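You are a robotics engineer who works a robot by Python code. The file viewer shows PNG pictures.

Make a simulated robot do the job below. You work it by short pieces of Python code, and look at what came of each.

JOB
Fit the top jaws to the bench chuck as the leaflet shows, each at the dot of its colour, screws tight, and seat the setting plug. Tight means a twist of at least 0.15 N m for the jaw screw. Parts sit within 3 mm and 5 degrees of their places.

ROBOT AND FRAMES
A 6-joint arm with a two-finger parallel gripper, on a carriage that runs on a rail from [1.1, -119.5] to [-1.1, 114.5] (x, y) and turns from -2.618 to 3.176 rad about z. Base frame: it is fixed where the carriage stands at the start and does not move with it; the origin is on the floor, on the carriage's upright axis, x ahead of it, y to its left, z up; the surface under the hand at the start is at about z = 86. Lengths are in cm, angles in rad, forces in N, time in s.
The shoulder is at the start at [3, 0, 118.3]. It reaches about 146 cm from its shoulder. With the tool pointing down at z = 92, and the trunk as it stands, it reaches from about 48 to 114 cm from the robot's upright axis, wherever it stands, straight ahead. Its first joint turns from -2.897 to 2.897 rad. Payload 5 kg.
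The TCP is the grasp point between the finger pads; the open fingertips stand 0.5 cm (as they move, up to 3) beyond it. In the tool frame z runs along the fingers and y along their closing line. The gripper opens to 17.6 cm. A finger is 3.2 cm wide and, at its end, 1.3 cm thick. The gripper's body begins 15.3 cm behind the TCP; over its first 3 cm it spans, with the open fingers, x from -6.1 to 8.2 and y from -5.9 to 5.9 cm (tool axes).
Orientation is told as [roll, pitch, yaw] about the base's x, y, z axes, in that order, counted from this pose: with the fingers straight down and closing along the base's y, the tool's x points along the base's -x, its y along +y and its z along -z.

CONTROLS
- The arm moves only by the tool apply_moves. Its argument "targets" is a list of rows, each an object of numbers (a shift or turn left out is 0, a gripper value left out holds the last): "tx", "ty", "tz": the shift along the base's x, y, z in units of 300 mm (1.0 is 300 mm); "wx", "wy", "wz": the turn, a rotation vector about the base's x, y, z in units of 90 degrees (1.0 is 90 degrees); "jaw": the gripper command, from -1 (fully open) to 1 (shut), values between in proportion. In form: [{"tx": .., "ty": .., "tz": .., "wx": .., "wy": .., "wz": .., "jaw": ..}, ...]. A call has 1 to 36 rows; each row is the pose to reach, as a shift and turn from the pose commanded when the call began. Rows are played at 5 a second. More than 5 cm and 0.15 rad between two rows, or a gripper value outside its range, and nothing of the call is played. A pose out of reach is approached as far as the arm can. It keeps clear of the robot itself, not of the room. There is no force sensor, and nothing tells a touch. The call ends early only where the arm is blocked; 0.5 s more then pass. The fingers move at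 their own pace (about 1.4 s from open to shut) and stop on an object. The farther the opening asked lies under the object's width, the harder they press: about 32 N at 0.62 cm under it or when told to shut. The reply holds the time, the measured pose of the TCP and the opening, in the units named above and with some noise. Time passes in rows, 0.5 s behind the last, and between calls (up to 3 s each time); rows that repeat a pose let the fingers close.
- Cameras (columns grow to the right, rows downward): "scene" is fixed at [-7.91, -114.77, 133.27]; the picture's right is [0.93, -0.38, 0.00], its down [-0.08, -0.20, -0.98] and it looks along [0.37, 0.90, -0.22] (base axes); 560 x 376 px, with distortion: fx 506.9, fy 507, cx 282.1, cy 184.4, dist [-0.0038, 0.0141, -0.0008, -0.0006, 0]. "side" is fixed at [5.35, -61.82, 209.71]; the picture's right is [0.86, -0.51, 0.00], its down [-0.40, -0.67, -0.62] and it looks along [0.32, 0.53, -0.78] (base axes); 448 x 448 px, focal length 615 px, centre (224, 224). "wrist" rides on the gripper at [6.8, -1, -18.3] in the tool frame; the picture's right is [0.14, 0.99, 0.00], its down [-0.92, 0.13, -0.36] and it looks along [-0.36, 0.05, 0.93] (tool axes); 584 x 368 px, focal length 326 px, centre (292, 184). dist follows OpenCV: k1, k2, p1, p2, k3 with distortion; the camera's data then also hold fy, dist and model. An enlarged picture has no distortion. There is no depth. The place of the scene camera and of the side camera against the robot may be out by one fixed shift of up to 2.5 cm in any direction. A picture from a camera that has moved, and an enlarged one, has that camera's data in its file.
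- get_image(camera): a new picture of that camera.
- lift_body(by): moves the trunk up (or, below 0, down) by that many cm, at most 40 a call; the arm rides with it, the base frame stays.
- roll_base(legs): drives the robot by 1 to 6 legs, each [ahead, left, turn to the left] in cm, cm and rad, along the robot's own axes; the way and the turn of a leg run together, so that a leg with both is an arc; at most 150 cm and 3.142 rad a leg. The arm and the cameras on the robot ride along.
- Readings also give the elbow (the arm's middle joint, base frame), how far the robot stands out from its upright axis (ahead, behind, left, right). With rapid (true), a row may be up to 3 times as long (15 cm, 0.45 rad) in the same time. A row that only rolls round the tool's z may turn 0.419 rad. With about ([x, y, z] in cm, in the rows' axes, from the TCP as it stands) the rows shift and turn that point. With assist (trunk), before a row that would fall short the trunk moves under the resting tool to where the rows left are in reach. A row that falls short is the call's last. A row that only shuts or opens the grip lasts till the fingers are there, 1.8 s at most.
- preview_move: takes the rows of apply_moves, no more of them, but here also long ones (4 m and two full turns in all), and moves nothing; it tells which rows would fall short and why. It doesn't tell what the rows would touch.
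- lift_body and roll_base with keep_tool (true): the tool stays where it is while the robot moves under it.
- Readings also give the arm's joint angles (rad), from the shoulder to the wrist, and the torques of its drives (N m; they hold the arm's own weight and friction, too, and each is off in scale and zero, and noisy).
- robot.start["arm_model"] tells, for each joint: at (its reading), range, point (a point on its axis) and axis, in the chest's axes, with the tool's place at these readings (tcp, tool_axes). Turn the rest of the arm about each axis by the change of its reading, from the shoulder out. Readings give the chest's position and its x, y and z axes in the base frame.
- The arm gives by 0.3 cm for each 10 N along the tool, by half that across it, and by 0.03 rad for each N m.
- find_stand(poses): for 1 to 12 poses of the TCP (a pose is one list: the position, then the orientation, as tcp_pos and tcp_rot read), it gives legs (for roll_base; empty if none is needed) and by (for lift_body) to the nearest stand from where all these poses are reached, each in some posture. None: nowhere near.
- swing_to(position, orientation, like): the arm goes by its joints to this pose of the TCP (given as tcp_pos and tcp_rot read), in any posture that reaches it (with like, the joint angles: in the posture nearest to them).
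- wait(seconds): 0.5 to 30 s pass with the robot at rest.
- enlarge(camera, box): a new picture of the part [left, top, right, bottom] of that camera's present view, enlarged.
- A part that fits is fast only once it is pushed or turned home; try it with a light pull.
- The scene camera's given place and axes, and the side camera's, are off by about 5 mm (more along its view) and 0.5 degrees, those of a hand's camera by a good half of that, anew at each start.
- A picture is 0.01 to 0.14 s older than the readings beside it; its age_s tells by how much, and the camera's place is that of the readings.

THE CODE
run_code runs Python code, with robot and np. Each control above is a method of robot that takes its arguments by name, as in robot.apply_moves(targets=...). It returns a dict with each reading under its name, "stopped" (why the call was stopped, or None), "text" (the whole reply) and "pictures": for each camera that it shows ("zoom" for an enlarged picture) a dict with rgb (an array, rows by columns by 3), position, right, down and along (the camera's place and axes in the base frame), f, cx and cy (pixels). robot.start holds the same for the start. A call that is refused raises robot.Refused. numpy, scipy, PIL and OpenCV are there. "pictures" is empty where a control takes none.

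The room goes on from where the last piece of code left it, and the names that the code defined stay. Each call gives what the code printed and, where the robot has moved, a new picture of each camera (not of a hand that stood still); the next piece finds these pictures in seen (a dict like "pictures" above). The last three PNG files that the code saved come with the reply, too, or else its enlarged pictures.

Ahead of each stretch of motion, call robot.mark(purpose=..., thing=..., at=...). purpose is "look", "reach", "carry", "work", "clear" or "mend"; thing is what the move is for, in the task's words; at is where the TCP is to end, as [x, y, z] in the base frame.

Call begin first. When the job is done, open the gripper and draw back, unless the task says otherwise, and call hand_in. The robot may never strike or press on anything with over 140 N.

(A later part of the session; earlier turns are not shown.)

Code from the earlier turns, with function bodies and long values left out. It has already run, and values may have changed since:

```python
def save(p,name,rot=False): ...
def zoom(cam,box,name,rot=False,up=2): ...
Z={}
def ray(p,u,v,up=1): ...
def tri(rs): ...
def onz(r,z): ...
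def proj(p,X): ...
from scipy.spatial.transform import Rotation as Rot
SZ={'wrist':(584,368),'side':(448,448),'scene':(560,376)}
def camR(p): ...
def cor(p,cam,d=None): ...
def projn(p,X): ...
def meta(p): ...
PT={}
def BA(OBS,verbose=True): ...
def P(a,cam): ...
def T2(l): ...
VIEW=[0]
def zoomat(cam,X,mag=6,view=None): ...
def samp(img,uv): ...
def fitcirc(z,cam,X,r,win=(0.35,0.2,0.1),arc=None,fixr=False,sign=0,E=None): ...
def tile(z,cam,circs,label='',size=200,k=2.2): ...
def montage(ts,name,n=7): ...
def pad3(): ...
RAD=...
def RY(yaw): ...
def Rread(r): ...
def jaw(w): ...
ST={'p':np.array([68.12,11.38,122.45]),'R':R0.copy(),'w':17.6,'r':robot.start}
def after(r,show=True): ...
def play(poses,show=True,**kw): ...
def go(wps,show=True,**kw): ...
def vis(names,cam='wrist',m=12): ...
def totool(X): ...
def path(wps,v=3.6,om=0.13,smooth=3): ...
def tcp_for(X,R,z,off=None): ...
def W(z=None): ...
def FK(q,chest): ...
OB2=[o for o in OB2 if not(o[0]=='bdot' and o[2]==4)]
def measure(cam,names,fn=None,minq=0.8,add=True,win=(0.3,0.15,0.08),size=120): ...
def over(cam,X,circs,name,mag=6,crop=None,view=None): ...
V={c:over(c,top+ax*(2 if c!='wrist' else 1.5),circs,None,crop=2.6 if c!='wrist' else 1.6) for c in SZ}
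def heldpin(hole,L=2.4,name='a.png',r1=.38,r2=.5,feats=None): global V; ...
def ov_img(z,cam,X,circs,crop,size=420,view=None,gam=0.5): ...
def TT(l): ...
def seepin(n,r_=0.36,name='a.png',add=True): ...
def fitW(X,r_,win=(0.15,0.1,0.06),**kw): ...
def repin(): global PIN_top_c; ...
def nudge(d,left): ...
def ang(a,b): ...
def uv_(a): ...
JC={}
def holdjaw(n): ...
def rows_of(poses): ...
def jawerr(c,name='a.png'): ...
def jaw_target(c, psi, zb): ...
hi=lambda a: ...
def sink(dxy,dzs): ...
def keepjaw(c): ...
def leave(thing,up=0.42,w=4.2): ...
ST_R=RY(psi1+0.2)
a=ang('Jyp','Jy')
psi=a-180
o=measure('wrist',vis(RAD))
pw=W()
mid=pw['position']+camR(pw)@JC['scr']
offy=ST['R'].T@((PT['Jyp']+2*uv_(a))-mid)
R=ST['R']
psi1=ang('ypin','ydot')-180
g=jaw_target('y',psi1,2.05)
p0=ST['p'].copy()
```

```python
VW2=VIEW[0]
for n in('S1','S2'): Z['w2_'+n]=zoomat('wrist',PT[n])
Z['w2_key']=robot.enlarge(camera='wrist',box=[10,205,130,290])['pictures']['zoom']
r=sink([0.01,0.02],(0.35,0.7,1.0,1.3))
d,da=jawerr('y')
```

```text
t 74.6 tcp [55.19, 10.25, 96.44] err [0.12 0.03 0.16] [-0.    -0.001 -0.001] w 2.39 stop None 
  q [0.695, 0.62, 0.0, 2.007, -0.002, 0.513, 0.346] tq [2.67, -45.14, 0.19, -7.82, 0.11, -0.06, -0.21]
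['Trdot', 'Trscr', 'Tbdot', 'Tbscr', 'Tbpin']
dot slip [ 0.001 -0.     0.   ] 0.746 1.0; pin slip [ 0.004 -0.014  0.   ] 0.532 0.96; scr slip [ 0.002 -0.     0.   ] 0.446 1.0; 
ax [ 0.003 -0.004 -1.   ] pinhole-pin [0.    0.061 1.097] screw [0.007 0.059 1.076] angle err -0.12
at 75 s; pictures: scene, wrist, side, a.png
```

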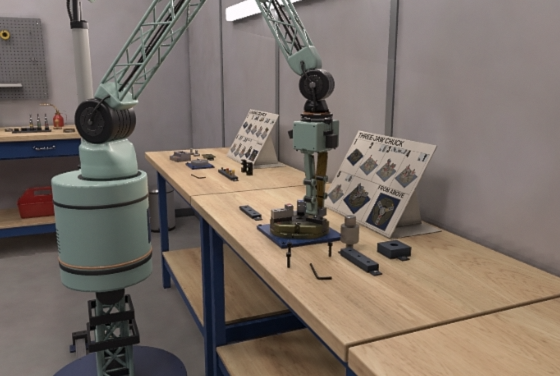

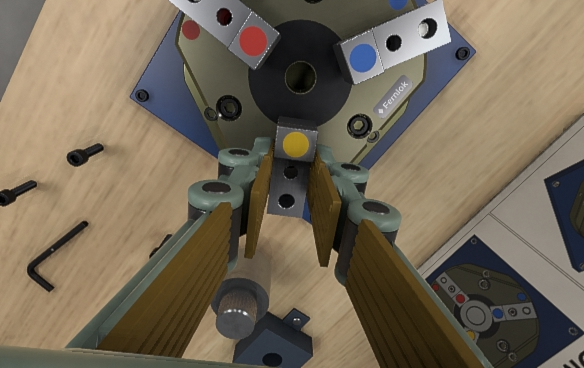

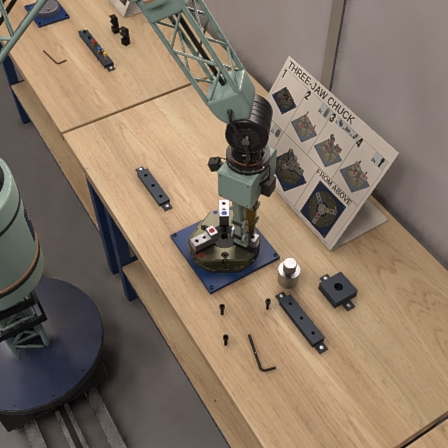

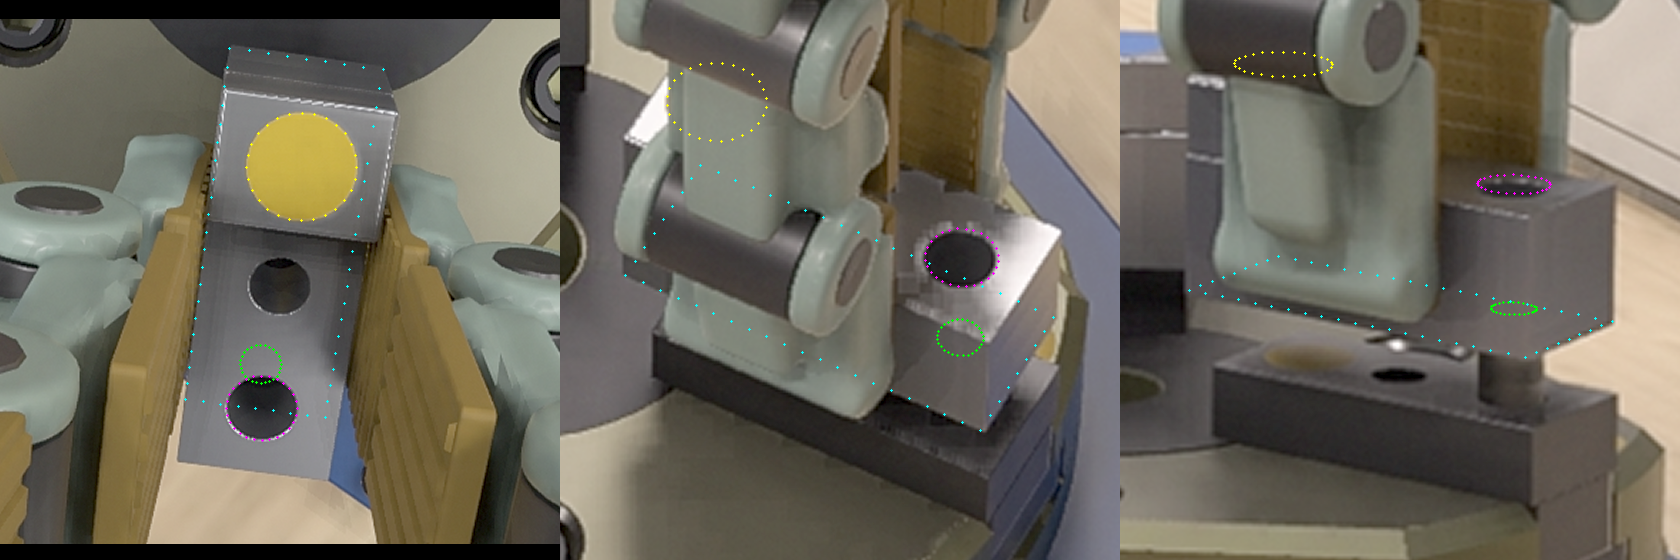

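```python
r=sink([0,-0.04],(0.45,0.95,1.25,1.45))
d,da=jawerr('y')
```

```text
t 75.7 tcp [55.3, 10.26, 95.52] err [0.23 0.08 0.69] [-0.001  0.    -0.001] w 2.39 stop None 
  q [0.695, 0.635, 0.0, 2.007, -0.002, 0.499, 0.346] tq [2.22, -36.84, -0.19, -4.73, -0.06, -0.71, -0.47]
['Trdot', 'Trscr', 'Tbdot', 'Tbscr', 'Tbpin']
dot slip [ 0.012 -0.005  0.   ] 0.745 1.0; pin slip [-0.003  0.008  0.   ] 0.539 1.0; scr slip [ 0.002 -0.002  0.   ] 0.445 1.0; 
ax [ 0.001 -0.002 -1.   ] pinhole-pin [0.003 0.037 0.029] screw [0.016 0.026 0.014] angle err -0.23
at 76 s; pictures: scene, wrist, side, a.png
```

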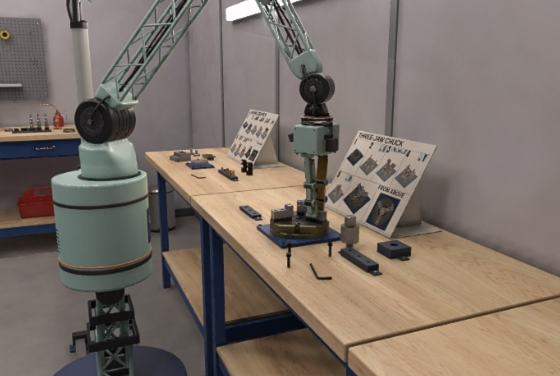

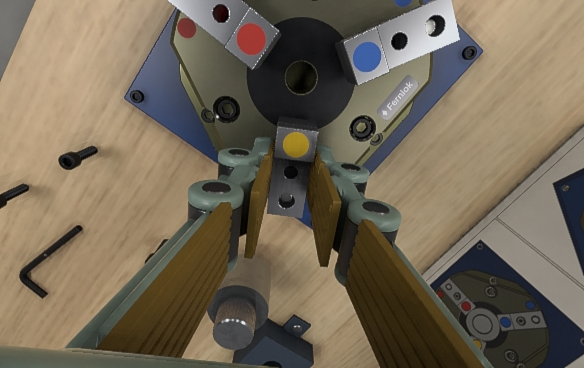

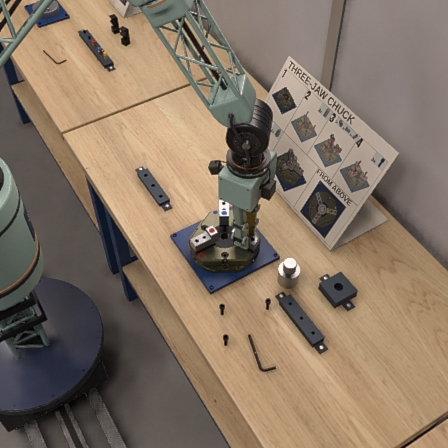

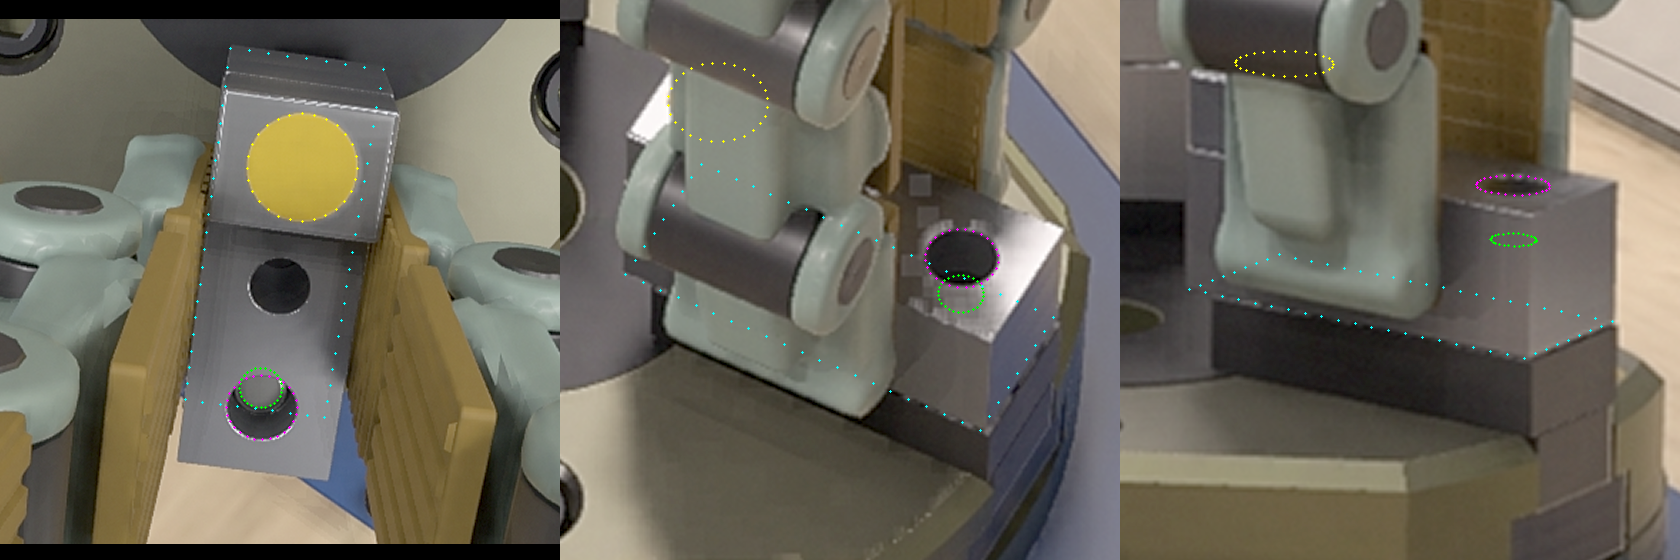

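```python
keepjaw('y');RAD.update(Tydot=.74,Tyscr=.455,Typin=.54)
JM=JC['scr'].copy()  # a point on the finger midplane, camera frame
RAD.pop('Trpin');RAD.pop('Tbpin');RAD.pop('Typin');OB2=[o for o in OB2 if o[0] not in('Trpin','Tbpin','Typin')]
p0=leave('yellow top jaw',up=0.55)
psi=psi1;R=RY(psi)
g=PT['S3']-R@np.array([0.95,0,0]);g[2]=89.87+1.9;g[:2]-=[0.1,0.0]
robot.mark(purpose='reach',thing='first jaw screw',at=g.round(1).tolist())
r=go([(p0+[0,0,4.2],None,None),([g[0]-.3,g[1]+1,99],R,2.8),([g[0],g[1],95.5],None,None),(g,None,None,1.5)],smooth=2)
def toolframe():
    pw=W();Rc=camR(pw);return pw['position'],Rc
def seescrew(n):
    o=measure('wrist',vis(RAD));print(list(o));BA(OB2,False)
    X,rr,q=fitW(PT[n],0.65,(0.3,0.12,0.06),arc=(np.radians(ST_psi()-75),np.radians(ST_psi()+75)),fixr=True)
    pc,Rc=toolframe();mid=pc+Rc@JM;o=ST['R'].T@(X-mid);print('head',X.round(2),q,'in tool vs mid',o.round(2),totool(X).round(2))
    montage([over(c,X,[(X,.65)],None,crop=2.2)[0] for c in SZ],'a.png',3);return X,o
def ST_psi(): x=ST['R'][:,0];return np.degrees(np.arctan2(-x[1],-x[0]))
X,o=seescrew('S3')
```

```text
t 79.3 tcp [52.39, -6.11, 91.94] err [ 0.09 -0.08  0.17] [0.001 0.002 0.001] w 2.82 stop None 
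  q [0.88, 0.77, 0.0, 1.785, 0.002, 0.588, 0.157] tq [3.23, -51.05, -0.03, -8.7, 0.01, 0.09, -0.23]
['R2', 'R3']
head [51.89 -5.28 89.88] 1.0 in tool vs mid [1.   0.06 0.94] [ 0.96 -0.01  2.06]
at 79 s; pictures: scene, wrist, side, a.png
```

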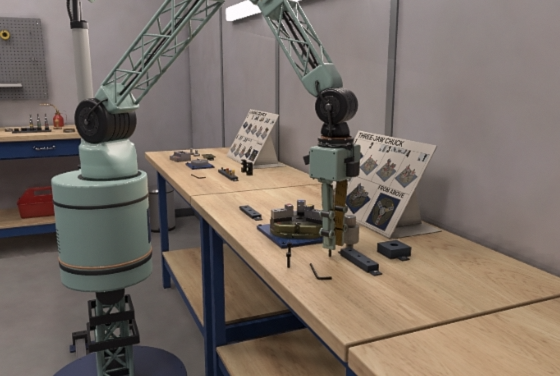

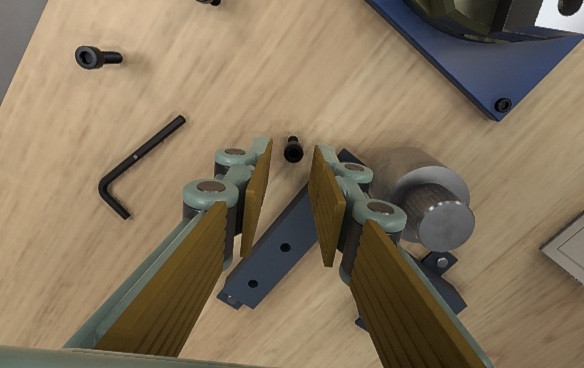

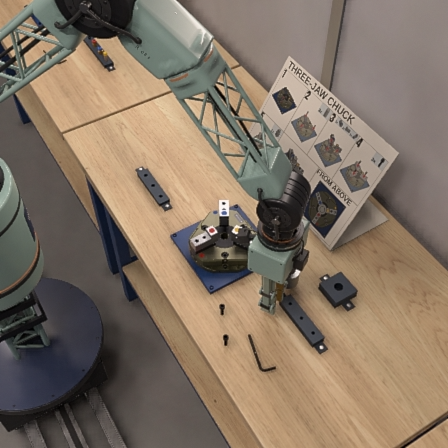

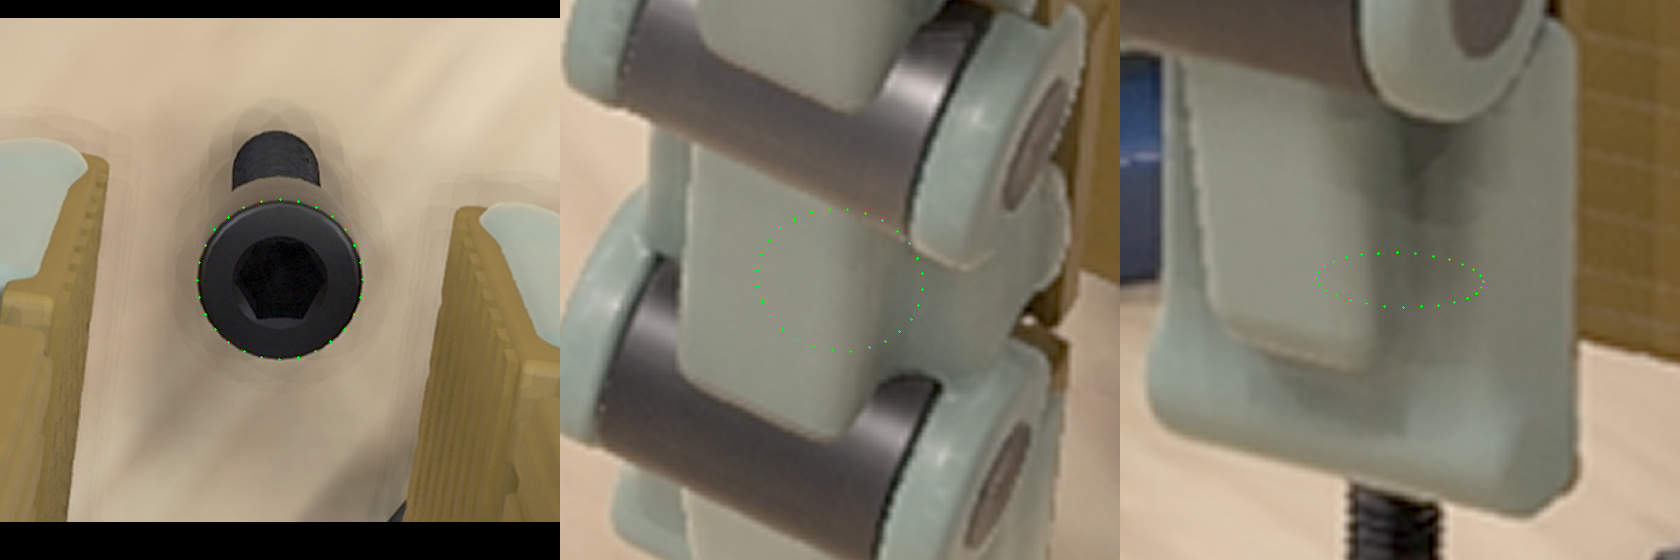

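```python
VW3=VIEW[0];Z['w3_key']=robot.enlarge(camera='wrist',box=[60,105,230,225])['pictures']['zoom'];Z['w3_S2']=zoomat('wrist',PT['S2'])
R=ST['R'];g=ST['p']+R@np.array([0,0.04,0.12])
r=play([(g,R,2.0),(g,R,1.5),(g,R,0.5)])
SC={}
def holdscrew(X0):
    o=measure('wrist',vis(RAD));BA(OB2,False)
    ps=ST_psi()
    X,rr,q=fitW(X0,0.65,(0.3,0.12,0.06),arc=(np.radians(ps-60),np.radians(ps+60)),fixr=True)
    pc,Rc=toolframe();SC['top']=Rc.T@(X-pc);SC['ax']=Rc.T@np.array([0,0,-1.]);print('head moved',(X-X0).round(3),q,totool(X).round(2))
    return X
X=holdscrew(X)
def screwerr(c,name='a.png',refit=True):
    o=measure('wrist',vis(RAD));print(list(o));BA(OB2,False)
    pc,Rc=toolframe();top=pc+Rc@SC['top'];ax=Rc@SC['ax'];ps=ST_psi()
    h=np.array([*PT[c+'scr'][:2],PT[c+'scr'][2]+2.2]);hj=PT['T'+c+'scr']
    d=top+3.8*ax-hj;print('ax',ax.round(3),'tip-jawhole',d.round(3),'jawhole-basehole',(hj-h).round(3),'head top over jaw',round(top[2]-h[2],3))
    circs=[(hj,.45),(top,.65),(top+3.7*ax,.4),(top+.8*ax,.65)]
    global V
    V={cam:over(cam,top+ax*2,circs,None,crop=2.6 if cam!='wrist' else 1.5) for cam in SZ};montage([V[k][0] for k in SZ],name,3);return d
def screw_target(c,psi,zb):
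    pc,Rc=toolframe();t=ST['R'].T@(pc+Rc@SC['top']-np.mean([ST['p'],ST['r']['tcp_pos']],0));t[1]=0
    return PT['T'+c+'scr']+[0,0,zb+3.8]-RY(psi)@t
g=screw_target('y',psi,0.7);g[:2]-=[0.05,-0.03];print(g)
robot.mark(purpose='carry',thing='first jaw screw',at=(g-[0,0,3]).round(1).tolist())
p0=ST['p'].copy()
r=go([(p0+[0,0,4],None,None),(p0+[0.3,3,10.5],None,None),(g+[0,0,1.5],None,None),(g,None,None,1.1)],smooth=2)
RAD.pop('Tyscr')
d=screwerr('y')
```

```text
t 80.7 tcp [52.39, -6.16, 91.84] err [ 0.06 -0.15  0.19] [-0.001  0.001  0.001] w 1.28 stop None 
  q [0.88, 0.77, 0.0, 1.785, 0.0, 0.586, 0.157] tq [3.86, -49.88, -0.55, -7.48, 0.34, 0.01, -0.34]
head moved [-0.099  0.017  0.   ] 1.0 [ 1.07 -0.06  1.96]
[ 55.6249185    9.27820351 100.79770464]
t 83.1 tcp [55.67, 9.26, 100.82] err [ 0.05 -0.02  0.02] [0.001 0.002 0.001] w 1.28 stop None 
  q [0.703, 0.578, 0.0, 1.96, 0.002, 0.606, 0.333] tq [1.88, -43.49, -1.85, -8.22, 0.24, 0.03, -0.22]
['rd2', 'Q', 'Trdot', 'Tbdot', 'Tbscr', 'Tydot']
ax [-0.003  0.001 -1.   ] tip-jawhole [-0.053 -0.079  0.596] jawhole-basehole [0.021 0.037 0.013] head top over jaw 4.409
at 83 s; pictures: scene, wrist, side, a.png
```

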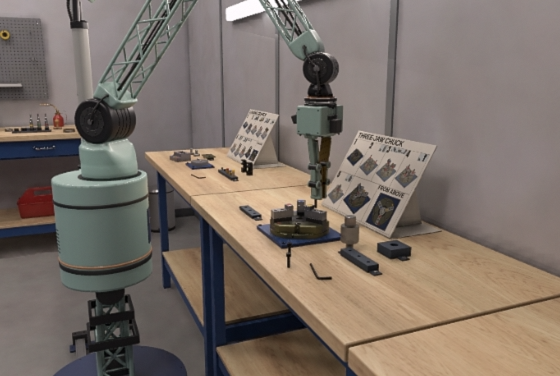

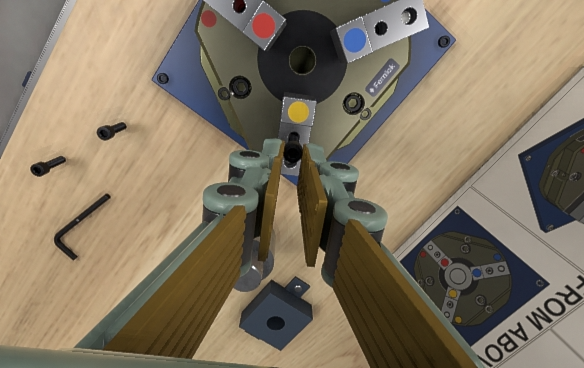

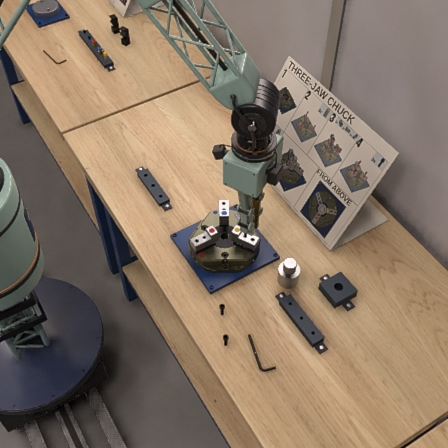

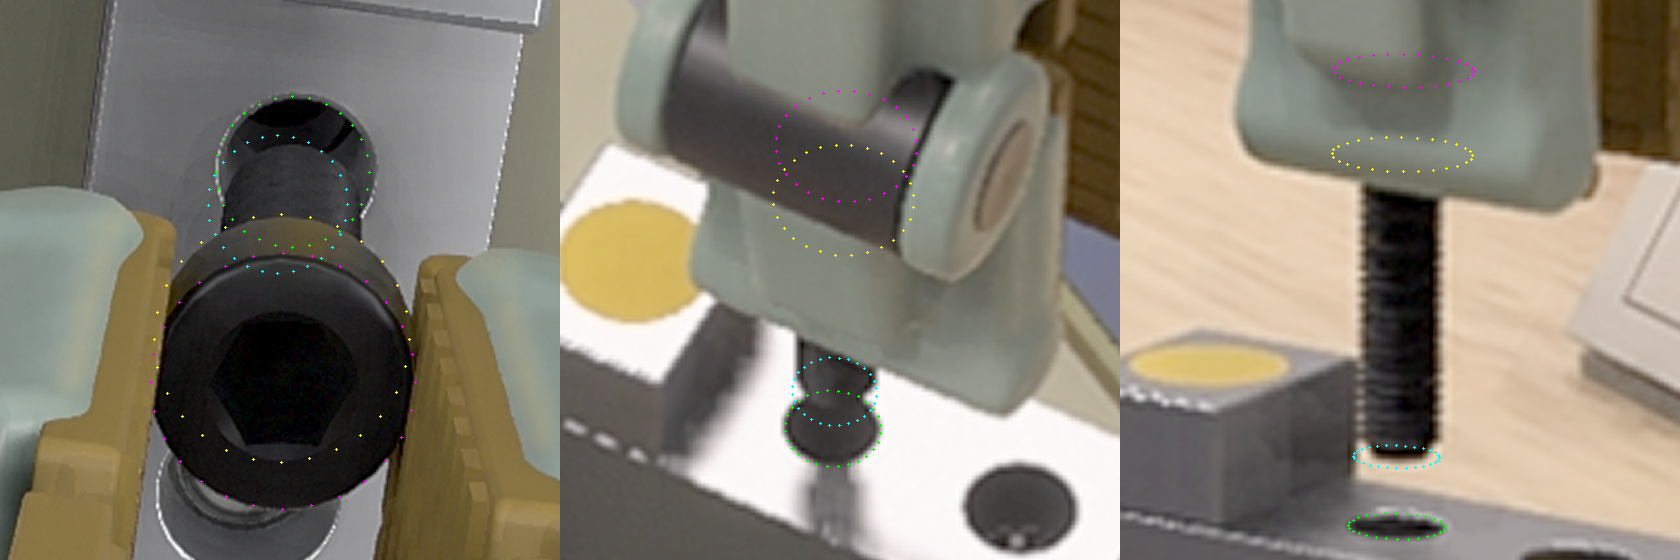

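```python
pc,Rc=toolframe();top=pc+Rc@SC['top']
tip,e=tri([V['wrist'][1](292,212),V['scene'][1](280,441)]);print(tip,e,tip-PT['Tyscr'],tip-top)
pp=V['side'][1](277,375);print(np.linalg.norm(np.cross(tip-pp[0],pp[1])))
# put the head on its wrist ray 3.7 above the tip
d0=(top-pc)/np.linalg.norm(top-pc);top2=pc+d0*((tip[2]+3.7-pc[2])/d0[2]);ax=(tip-top2)/np.linalg.norm(tip-top2);print(top2,ax,ST['R'].T@ax)
```

```text
[55.17737409 10.07236991 95.26721267] [0.01, 0.01] [ 0.00917222 -0.03298132  0.83281539] [ 0.05168024  0.05074997 -3.56344573]
0.017765989767062312
[55.10096012 10.05114958 98.96721267] [ 0.02064768  0.00573391 -0.99977037] [-0.00557155  0.02069208  0.99977037]
at 83 s; pictures: none, as the robot has not moved
```

```python
SC['top']=Rc.T@(top2-pc);SC['ax']=Rc.T@ax
def align(ax,to=np.array([0,0,-1.])):
    v=np.cross(ax,to);return Rot.from_rotvec(v/np.linalg.norm(v)*np.arcsin(np.linalg.norm(v))).as_matrix()
def about(Q,X,p=None,R=None):
    p=ST['p'] if p is None else p;R=ST['R'] if R is None else R
    return X+Q@(p-X),Q@R
p1,R1=about(align(ax),tip)
p1=p1+[-0.015,0.01,0]
r=play([(p1+[0,0,-dz],R1,0.5) for dz in(0.2,0.45,0.7,0.95,1.2)])
d=screwerr('y')
```

```text
t 84.5 tcp [55.82, 9.4, 99.51] err [ 0.1   0.08 -0.08] [ 0.001  0.001 -0.   ] w 1.28 stop None 
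  q [0.691, 0.597, 0.0, 1.957, -0.033, 0.6, 0.375] tq [1.88, -42.96, -0.01, -9.01, 0.19, 0.07, -0.16]
['rd2', 'Q', 'Trdot', 'Tbdot', 'Tbscr', 'Tydot']
ax [ 0.001 -0.002 -1.   ] tip-jawhole [ 0.038  0.009 -0.525] jawhole-basehole [0.02  0.04  0.011] head top over jaw 3.286
at 84 s; pictures: scene, wrist, side, a.png
```

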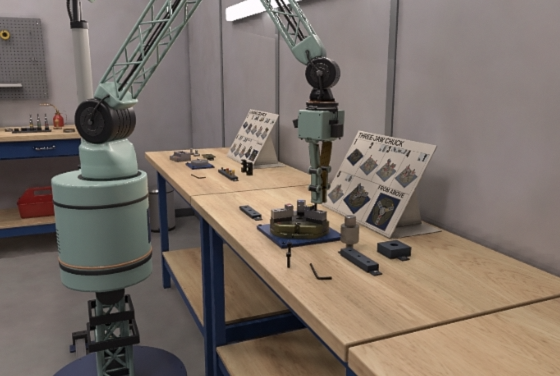

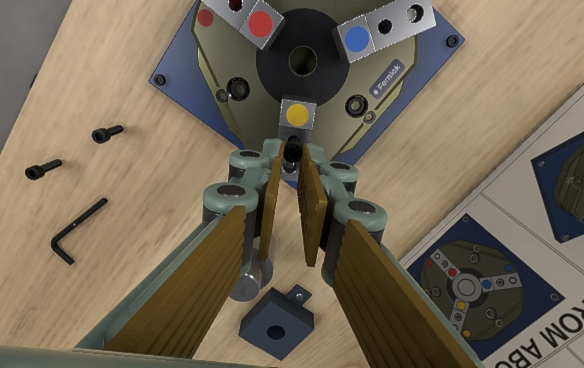

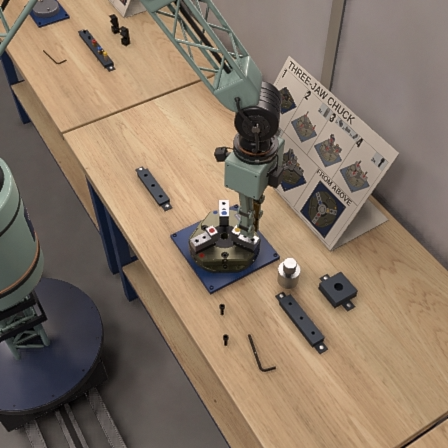

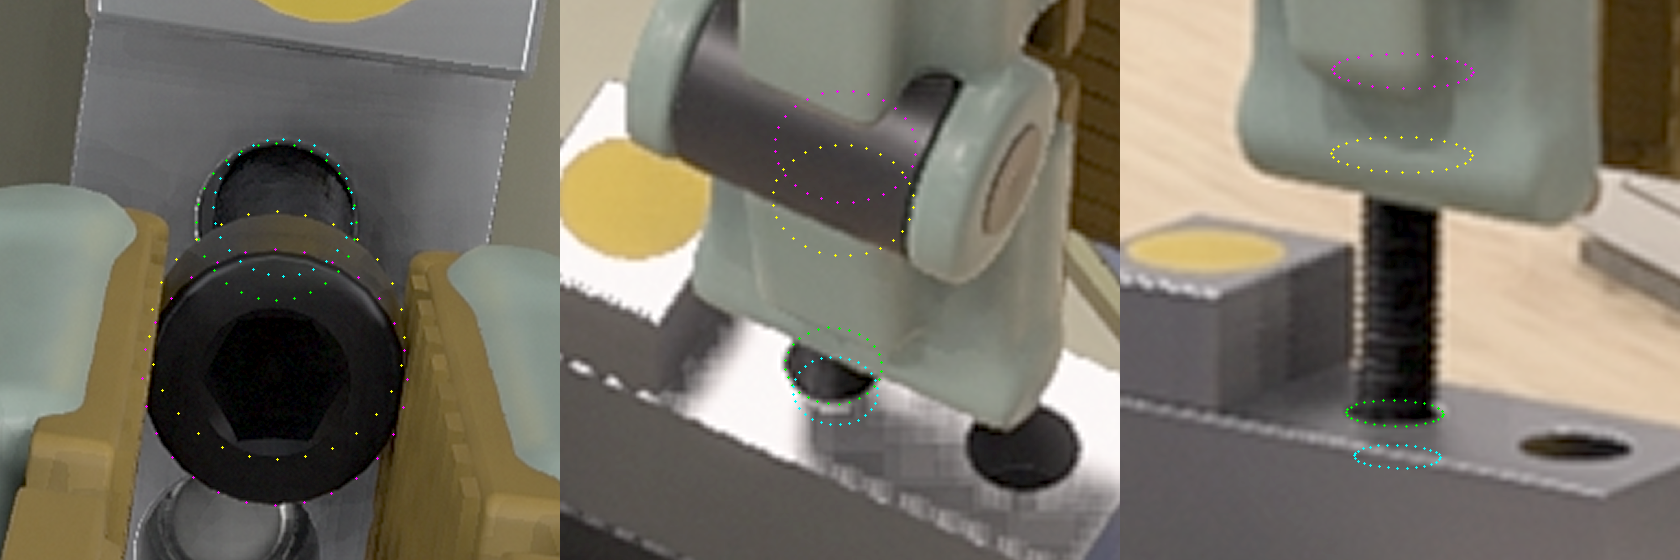

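```python
r=sink([-0.04,-0.03],(0.5,1.0,1.4,1.7,1.95))
d=screwerr('y')
```

```text
t 85.9 tcp [55.76, 9.25, 97.65] err [ 0.08 -0.04  0.01] [-0.003 -0.    -0.001] w 1.28 stop None 
  q [0.691, 0.621, 0.0, 1.967, -0.037, 0.565, 0.379] tq [1.82, -44.07, 0.01, -8.05, 0.35, 0.31, -0.36]
['rd2', 'Q', 'Trdot', 'Tbdot', 'Tbscr', 'Tydot']
ax [ 0.002 -0.003 -1.   ] tip-jawhole [-0.021 -0.041 -2.469] jawhole-basehole [0.019 0.038 0.002] head top over jaw 1.333
at 86 s; pictures: scene, wrist, side, a.png
```

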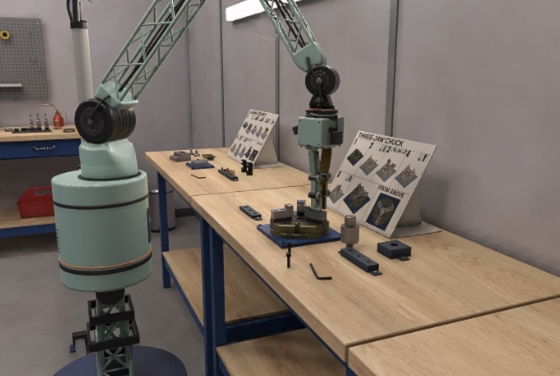

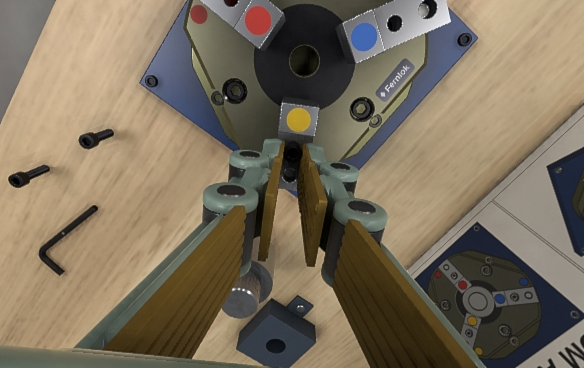

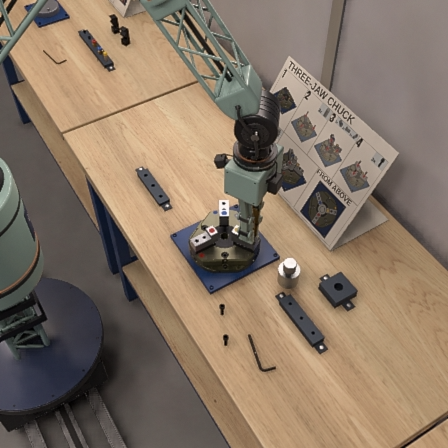

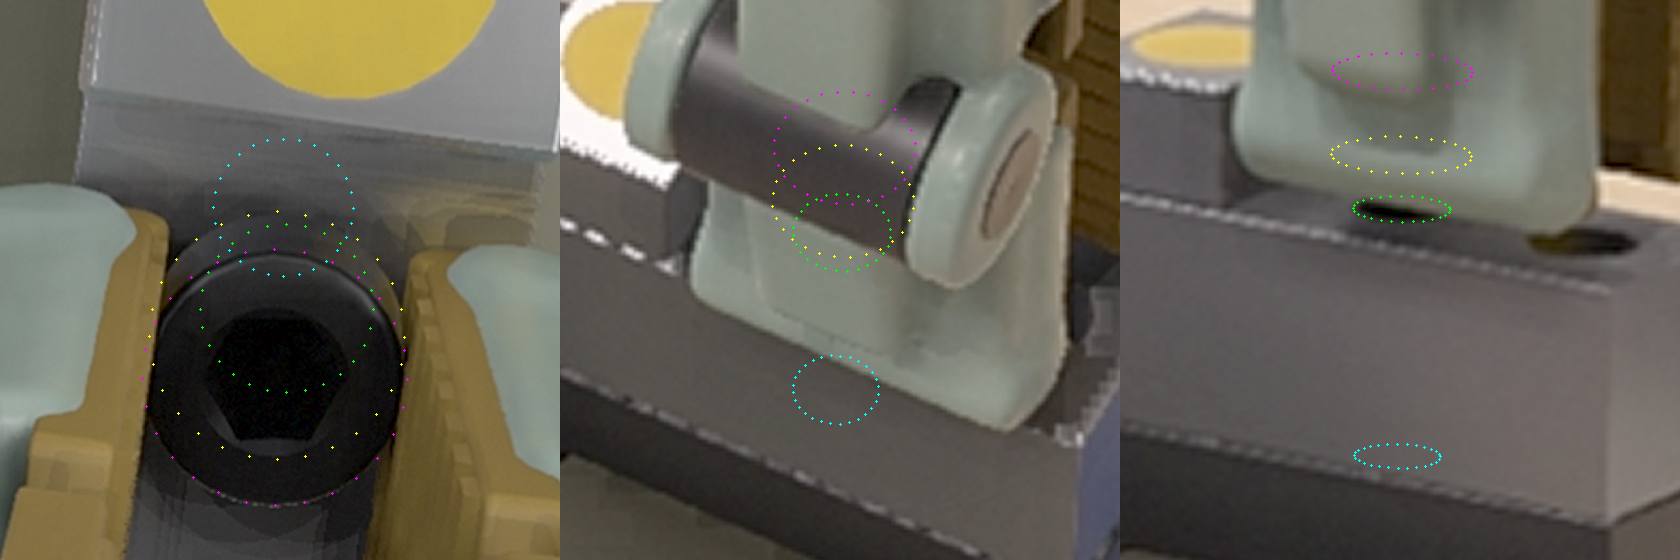

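```python
r=sink([0,0],(0.2,0.4,0.55))
d=screwerr('y')
```

```text
t 86.7 tcp [55.76, 9.24, 97.65] err [ 0.08 -0.05  0.56] [-0.001  0.001 -0.001] w 1.28 stop None 
  q [0.693, 0.623, 0.0, 1.965, -0.033, 0.569, 0.375] tq [4.48, -37.71, -1.42, -7.36, 0.39, -0.29, -0.2]
['rd2', 'Q', 'Trdot', 'Tbscr', 'Tydot']
ax [ 0.    -0.001 -1.   ] tip-jawhole [-0.028 -0.029 -2.438] jawhole-basehole [ 0.021  0.036 -0.037] head top over jaw 1.325
at 87 s; pictures: scene, wrist, side, a.png
```

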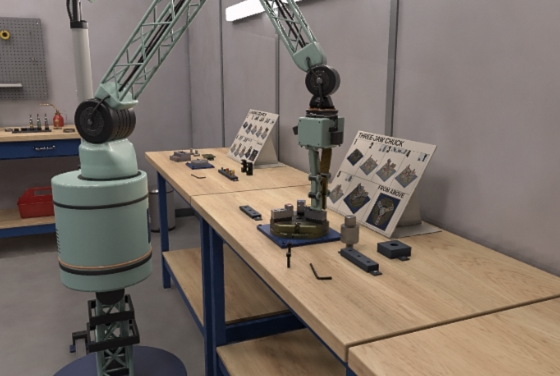

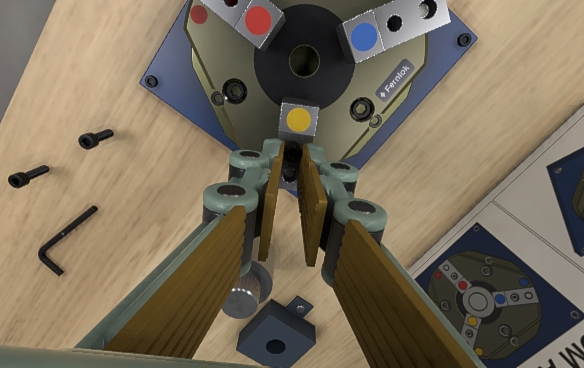

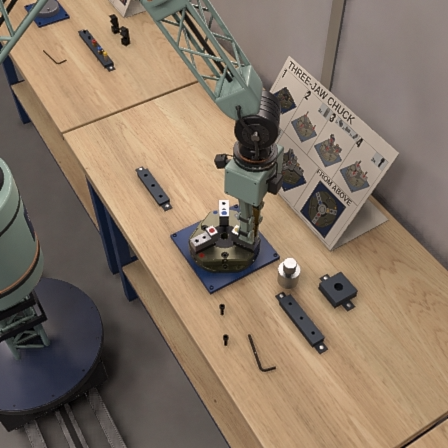

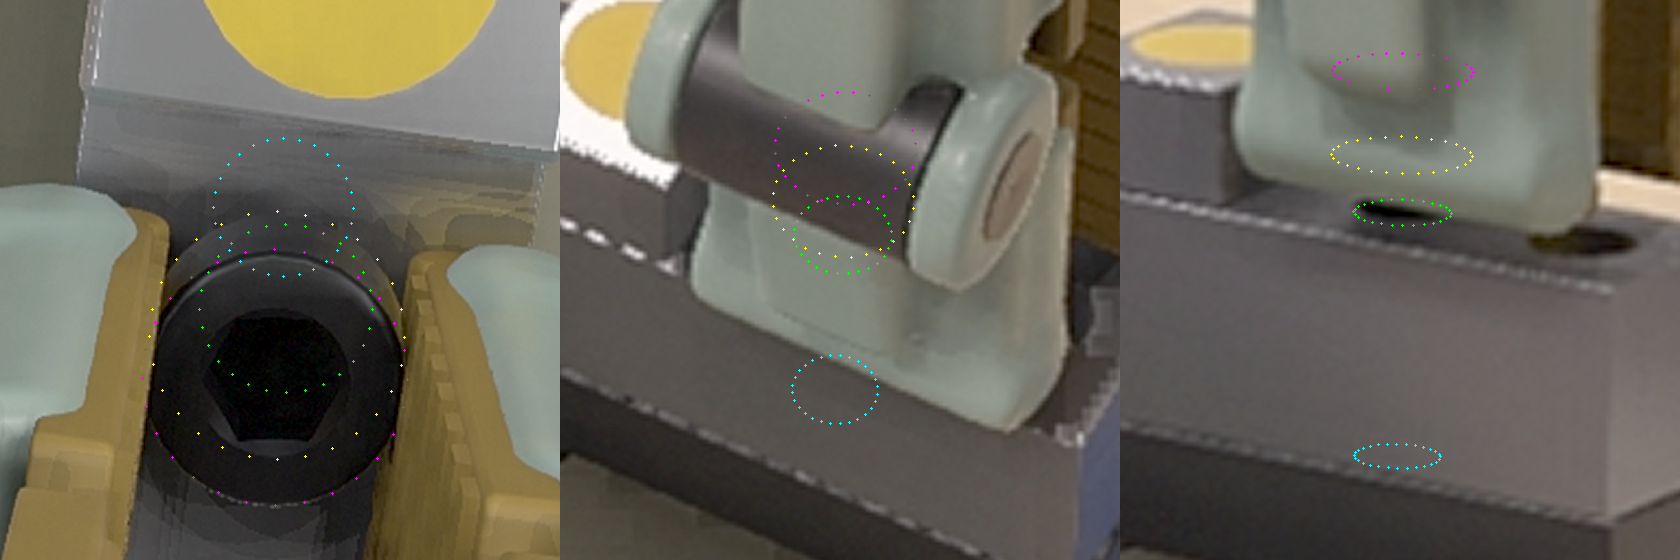

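```python
robot.mark(purpose='work',thing='first jaw screw',at=(ST['p']+[0,0,.3]).round(1).tolist())
def twist(deg,up,n=3):
    pc,Rc=toolframe();top=pc+Rc@SC['top'];t=Rread(ST['r']).T@(top-ST['r']['tcp_pos']);t[1]=0
    X=ST['p']+ST['R']@t;ps=[]
    for i in range(1,n+1):
        p,R=about(Rot.from_euler('z',-deg*i/n,degrees=True).as_matrix(),X);ps.append((p+[0,0,up],R,ST['w']))
    return play(ps)
r=twist(20,0.25)
d=screwerr('y')
```

```text
t 87.8 tcp [55.45, 9.19, 97.5] err [0.1  0.04 0.16] [ 0.006  0.003 -0.002] w 1.28 stop None 
  q [0.7, 0.623, 0.0, 1.962, -0.019, 0.579, 0.703] tq [2.35, -41.43, 0.2, -6.43, 0.6, -0.55, -0.62]
['R1', 'R2', 'R3', 'Q', 'Trdot', 'Trscr', 'Tbdot', 'Tydot']
ax [-0.001  0.005 -1.   ] tip-jawhole [-0.022 -0.008 -2.481] jawhole-basehole [ 0.025  0.042 -0.014] head top over jaw 1.305
at 88 s; pictures: scene, wrist, side, a.png
```

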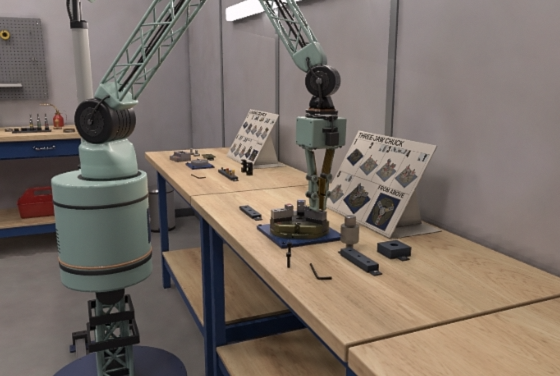

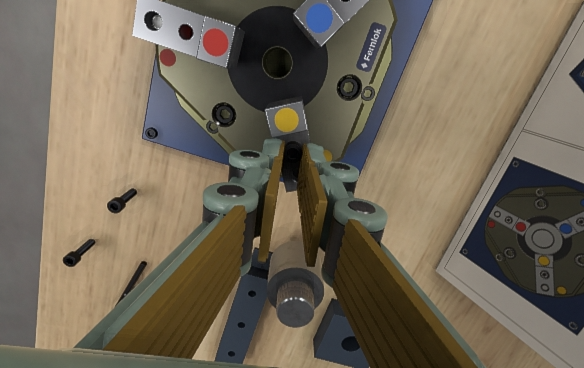

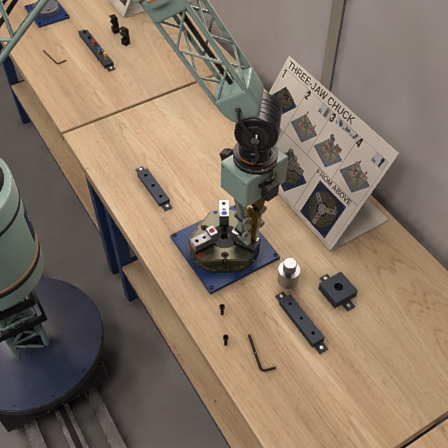

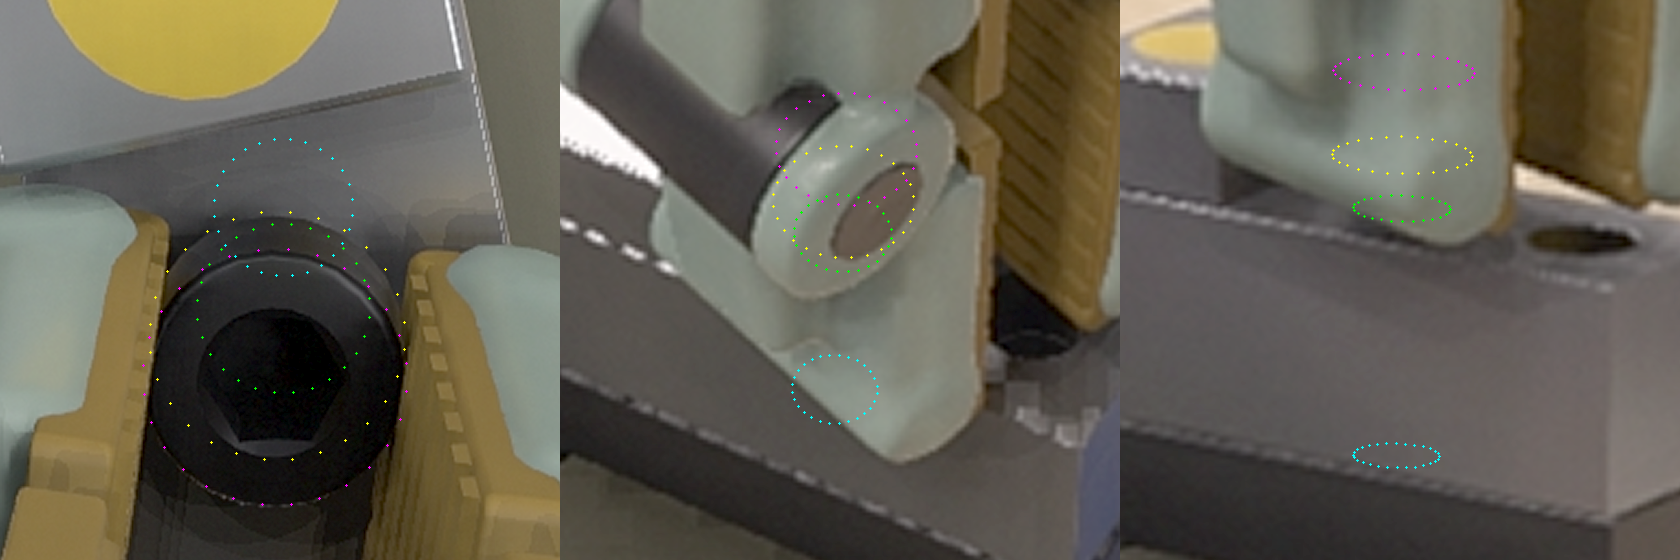

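```python
p0=leave('first jaw screw',up=0.15,w=2.6)
psi=ang('rpin','rdot')+12;R=RY(psi)
g=PT['S1']+[0,-0.04,0]-R@np.array([-1.0,0,0]);g[2]=89.87+1.9;g[:2]-=[0.05,0.0]
robot.mark(purpose='reach',thing='second jaw screw',at=g.round(1).tolist())
r=go([(p0+[0,0,3],None,None),([g[0]+.5,g[1]+.5,98],R,None),([g[0],g[1],95],None,None),(g,None,None,1.5)],smooth=2,om=0.145)
X,o=seescrew('S1')
```

```text
t 92.3 tcp [41.25, -1.4, 91.83] err [ 0.09 -0.07  0.06] [-0.001 -0.002 -0.   ] w 2.59 stop None 
  q [0.962, 0.677, 0.0, 2.04, 0.002, 0.421, -1.18] tq [2.77, -44.52, -0.71, -6.35, 0.19, -0.31, -0.39]
['rd2', 'R2', 'R3', 'Trscr']
head [42.19 -1.14 89.84] 1.0 in tool vs mid [-1.    0.13  0.94] [-0.98  0.06  1.99]
at 92 s; pictures: scene, wrist, side, a.png
```

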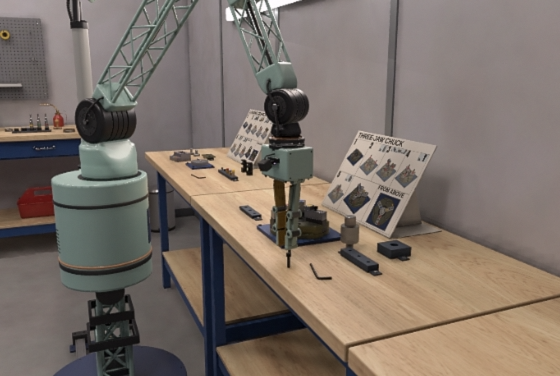

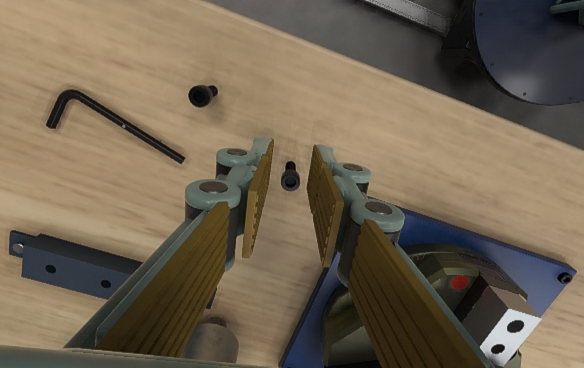

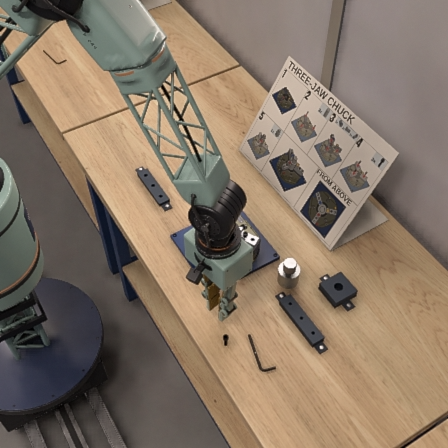

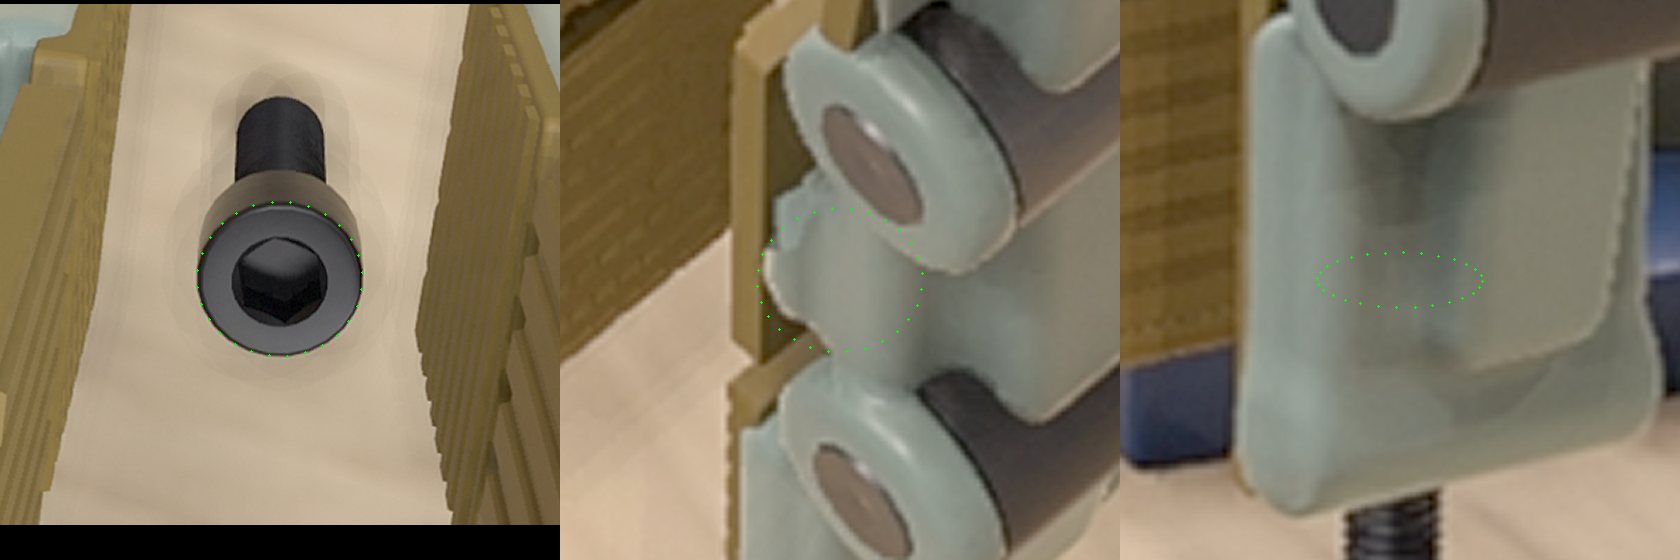

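```python
VW4=VIEW[0];Z['w4_key']=robot.enlarge(camera='wrist',box=[35,75,200,180])['pictures']['zoom'];Z['w4_S2']=zoomat('wrist',PT['S2'])
R=ST['R'];g=ST['p']+R@np.array([0,0.11,0.03])
r=play([(g,R,2.1),(g,R,1.55),(g,R,0.5)])
X=holdscrew(X)
g=screw_target('r',psi,0.7);g[:2]-=[0.05,-0.03];print(g)
robot.mark(purpose='carry',thing='second jaw screw',at=(g-[0,0,3]).round(1).tolist())
p0=ST['p'].copy()
r=go([(p0+[0,0,4],None,None),(p0+[0.6,3,10.5],None,None),(g+[0,0,1.5],None,None),(g,None,None,1.1)],smooth=2)
RAD.pop('Trscr')
d=screwerr('r')
```

```text
t 93.3 tcp [41.25, -1.36, 91.82] err [ 0.12 -0.13  0.08] [-0.002 -0.003 -0.   ] w 1.28 stop None 
  q [0.962, 0.675, 0.0, 2.046, 0.0, 0.417, -1.178] tq [2.49, -44.72, -0.64, -7.02, 0.09, -0.12, -0.28]
head moved [-0.005  0.032  0.   ] 1.0 [-0.97  0.05  1.98]
[ 45.6628683   14.64565352 100.92831949]
t 95.9 tcp [45.87, 14.73, 100.87] err [ 0.21  0.08 -0.06] [-0.002 -0.003 -0.   ] w 1.28 stop None 
  q [0.74, 0.468, 0.0, 2.206, 0.0, 0.463, -0.956] tq [3.59, -35.61, 1.21, -6.2, 0.31, -0.06, -0.48]
['rd2', 'H1', 'H2', 'H3', 'R1', 'Tbdot']
ax [ 0.001  0.    -1.   ] tip-jawhole [ 0.089 -0.022  0.674] jawhole-basehole [0.003 0.019 0.01 ] head top over jaw 4.484
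at 96 s; pictures: scene, wrist, side, a.png
```

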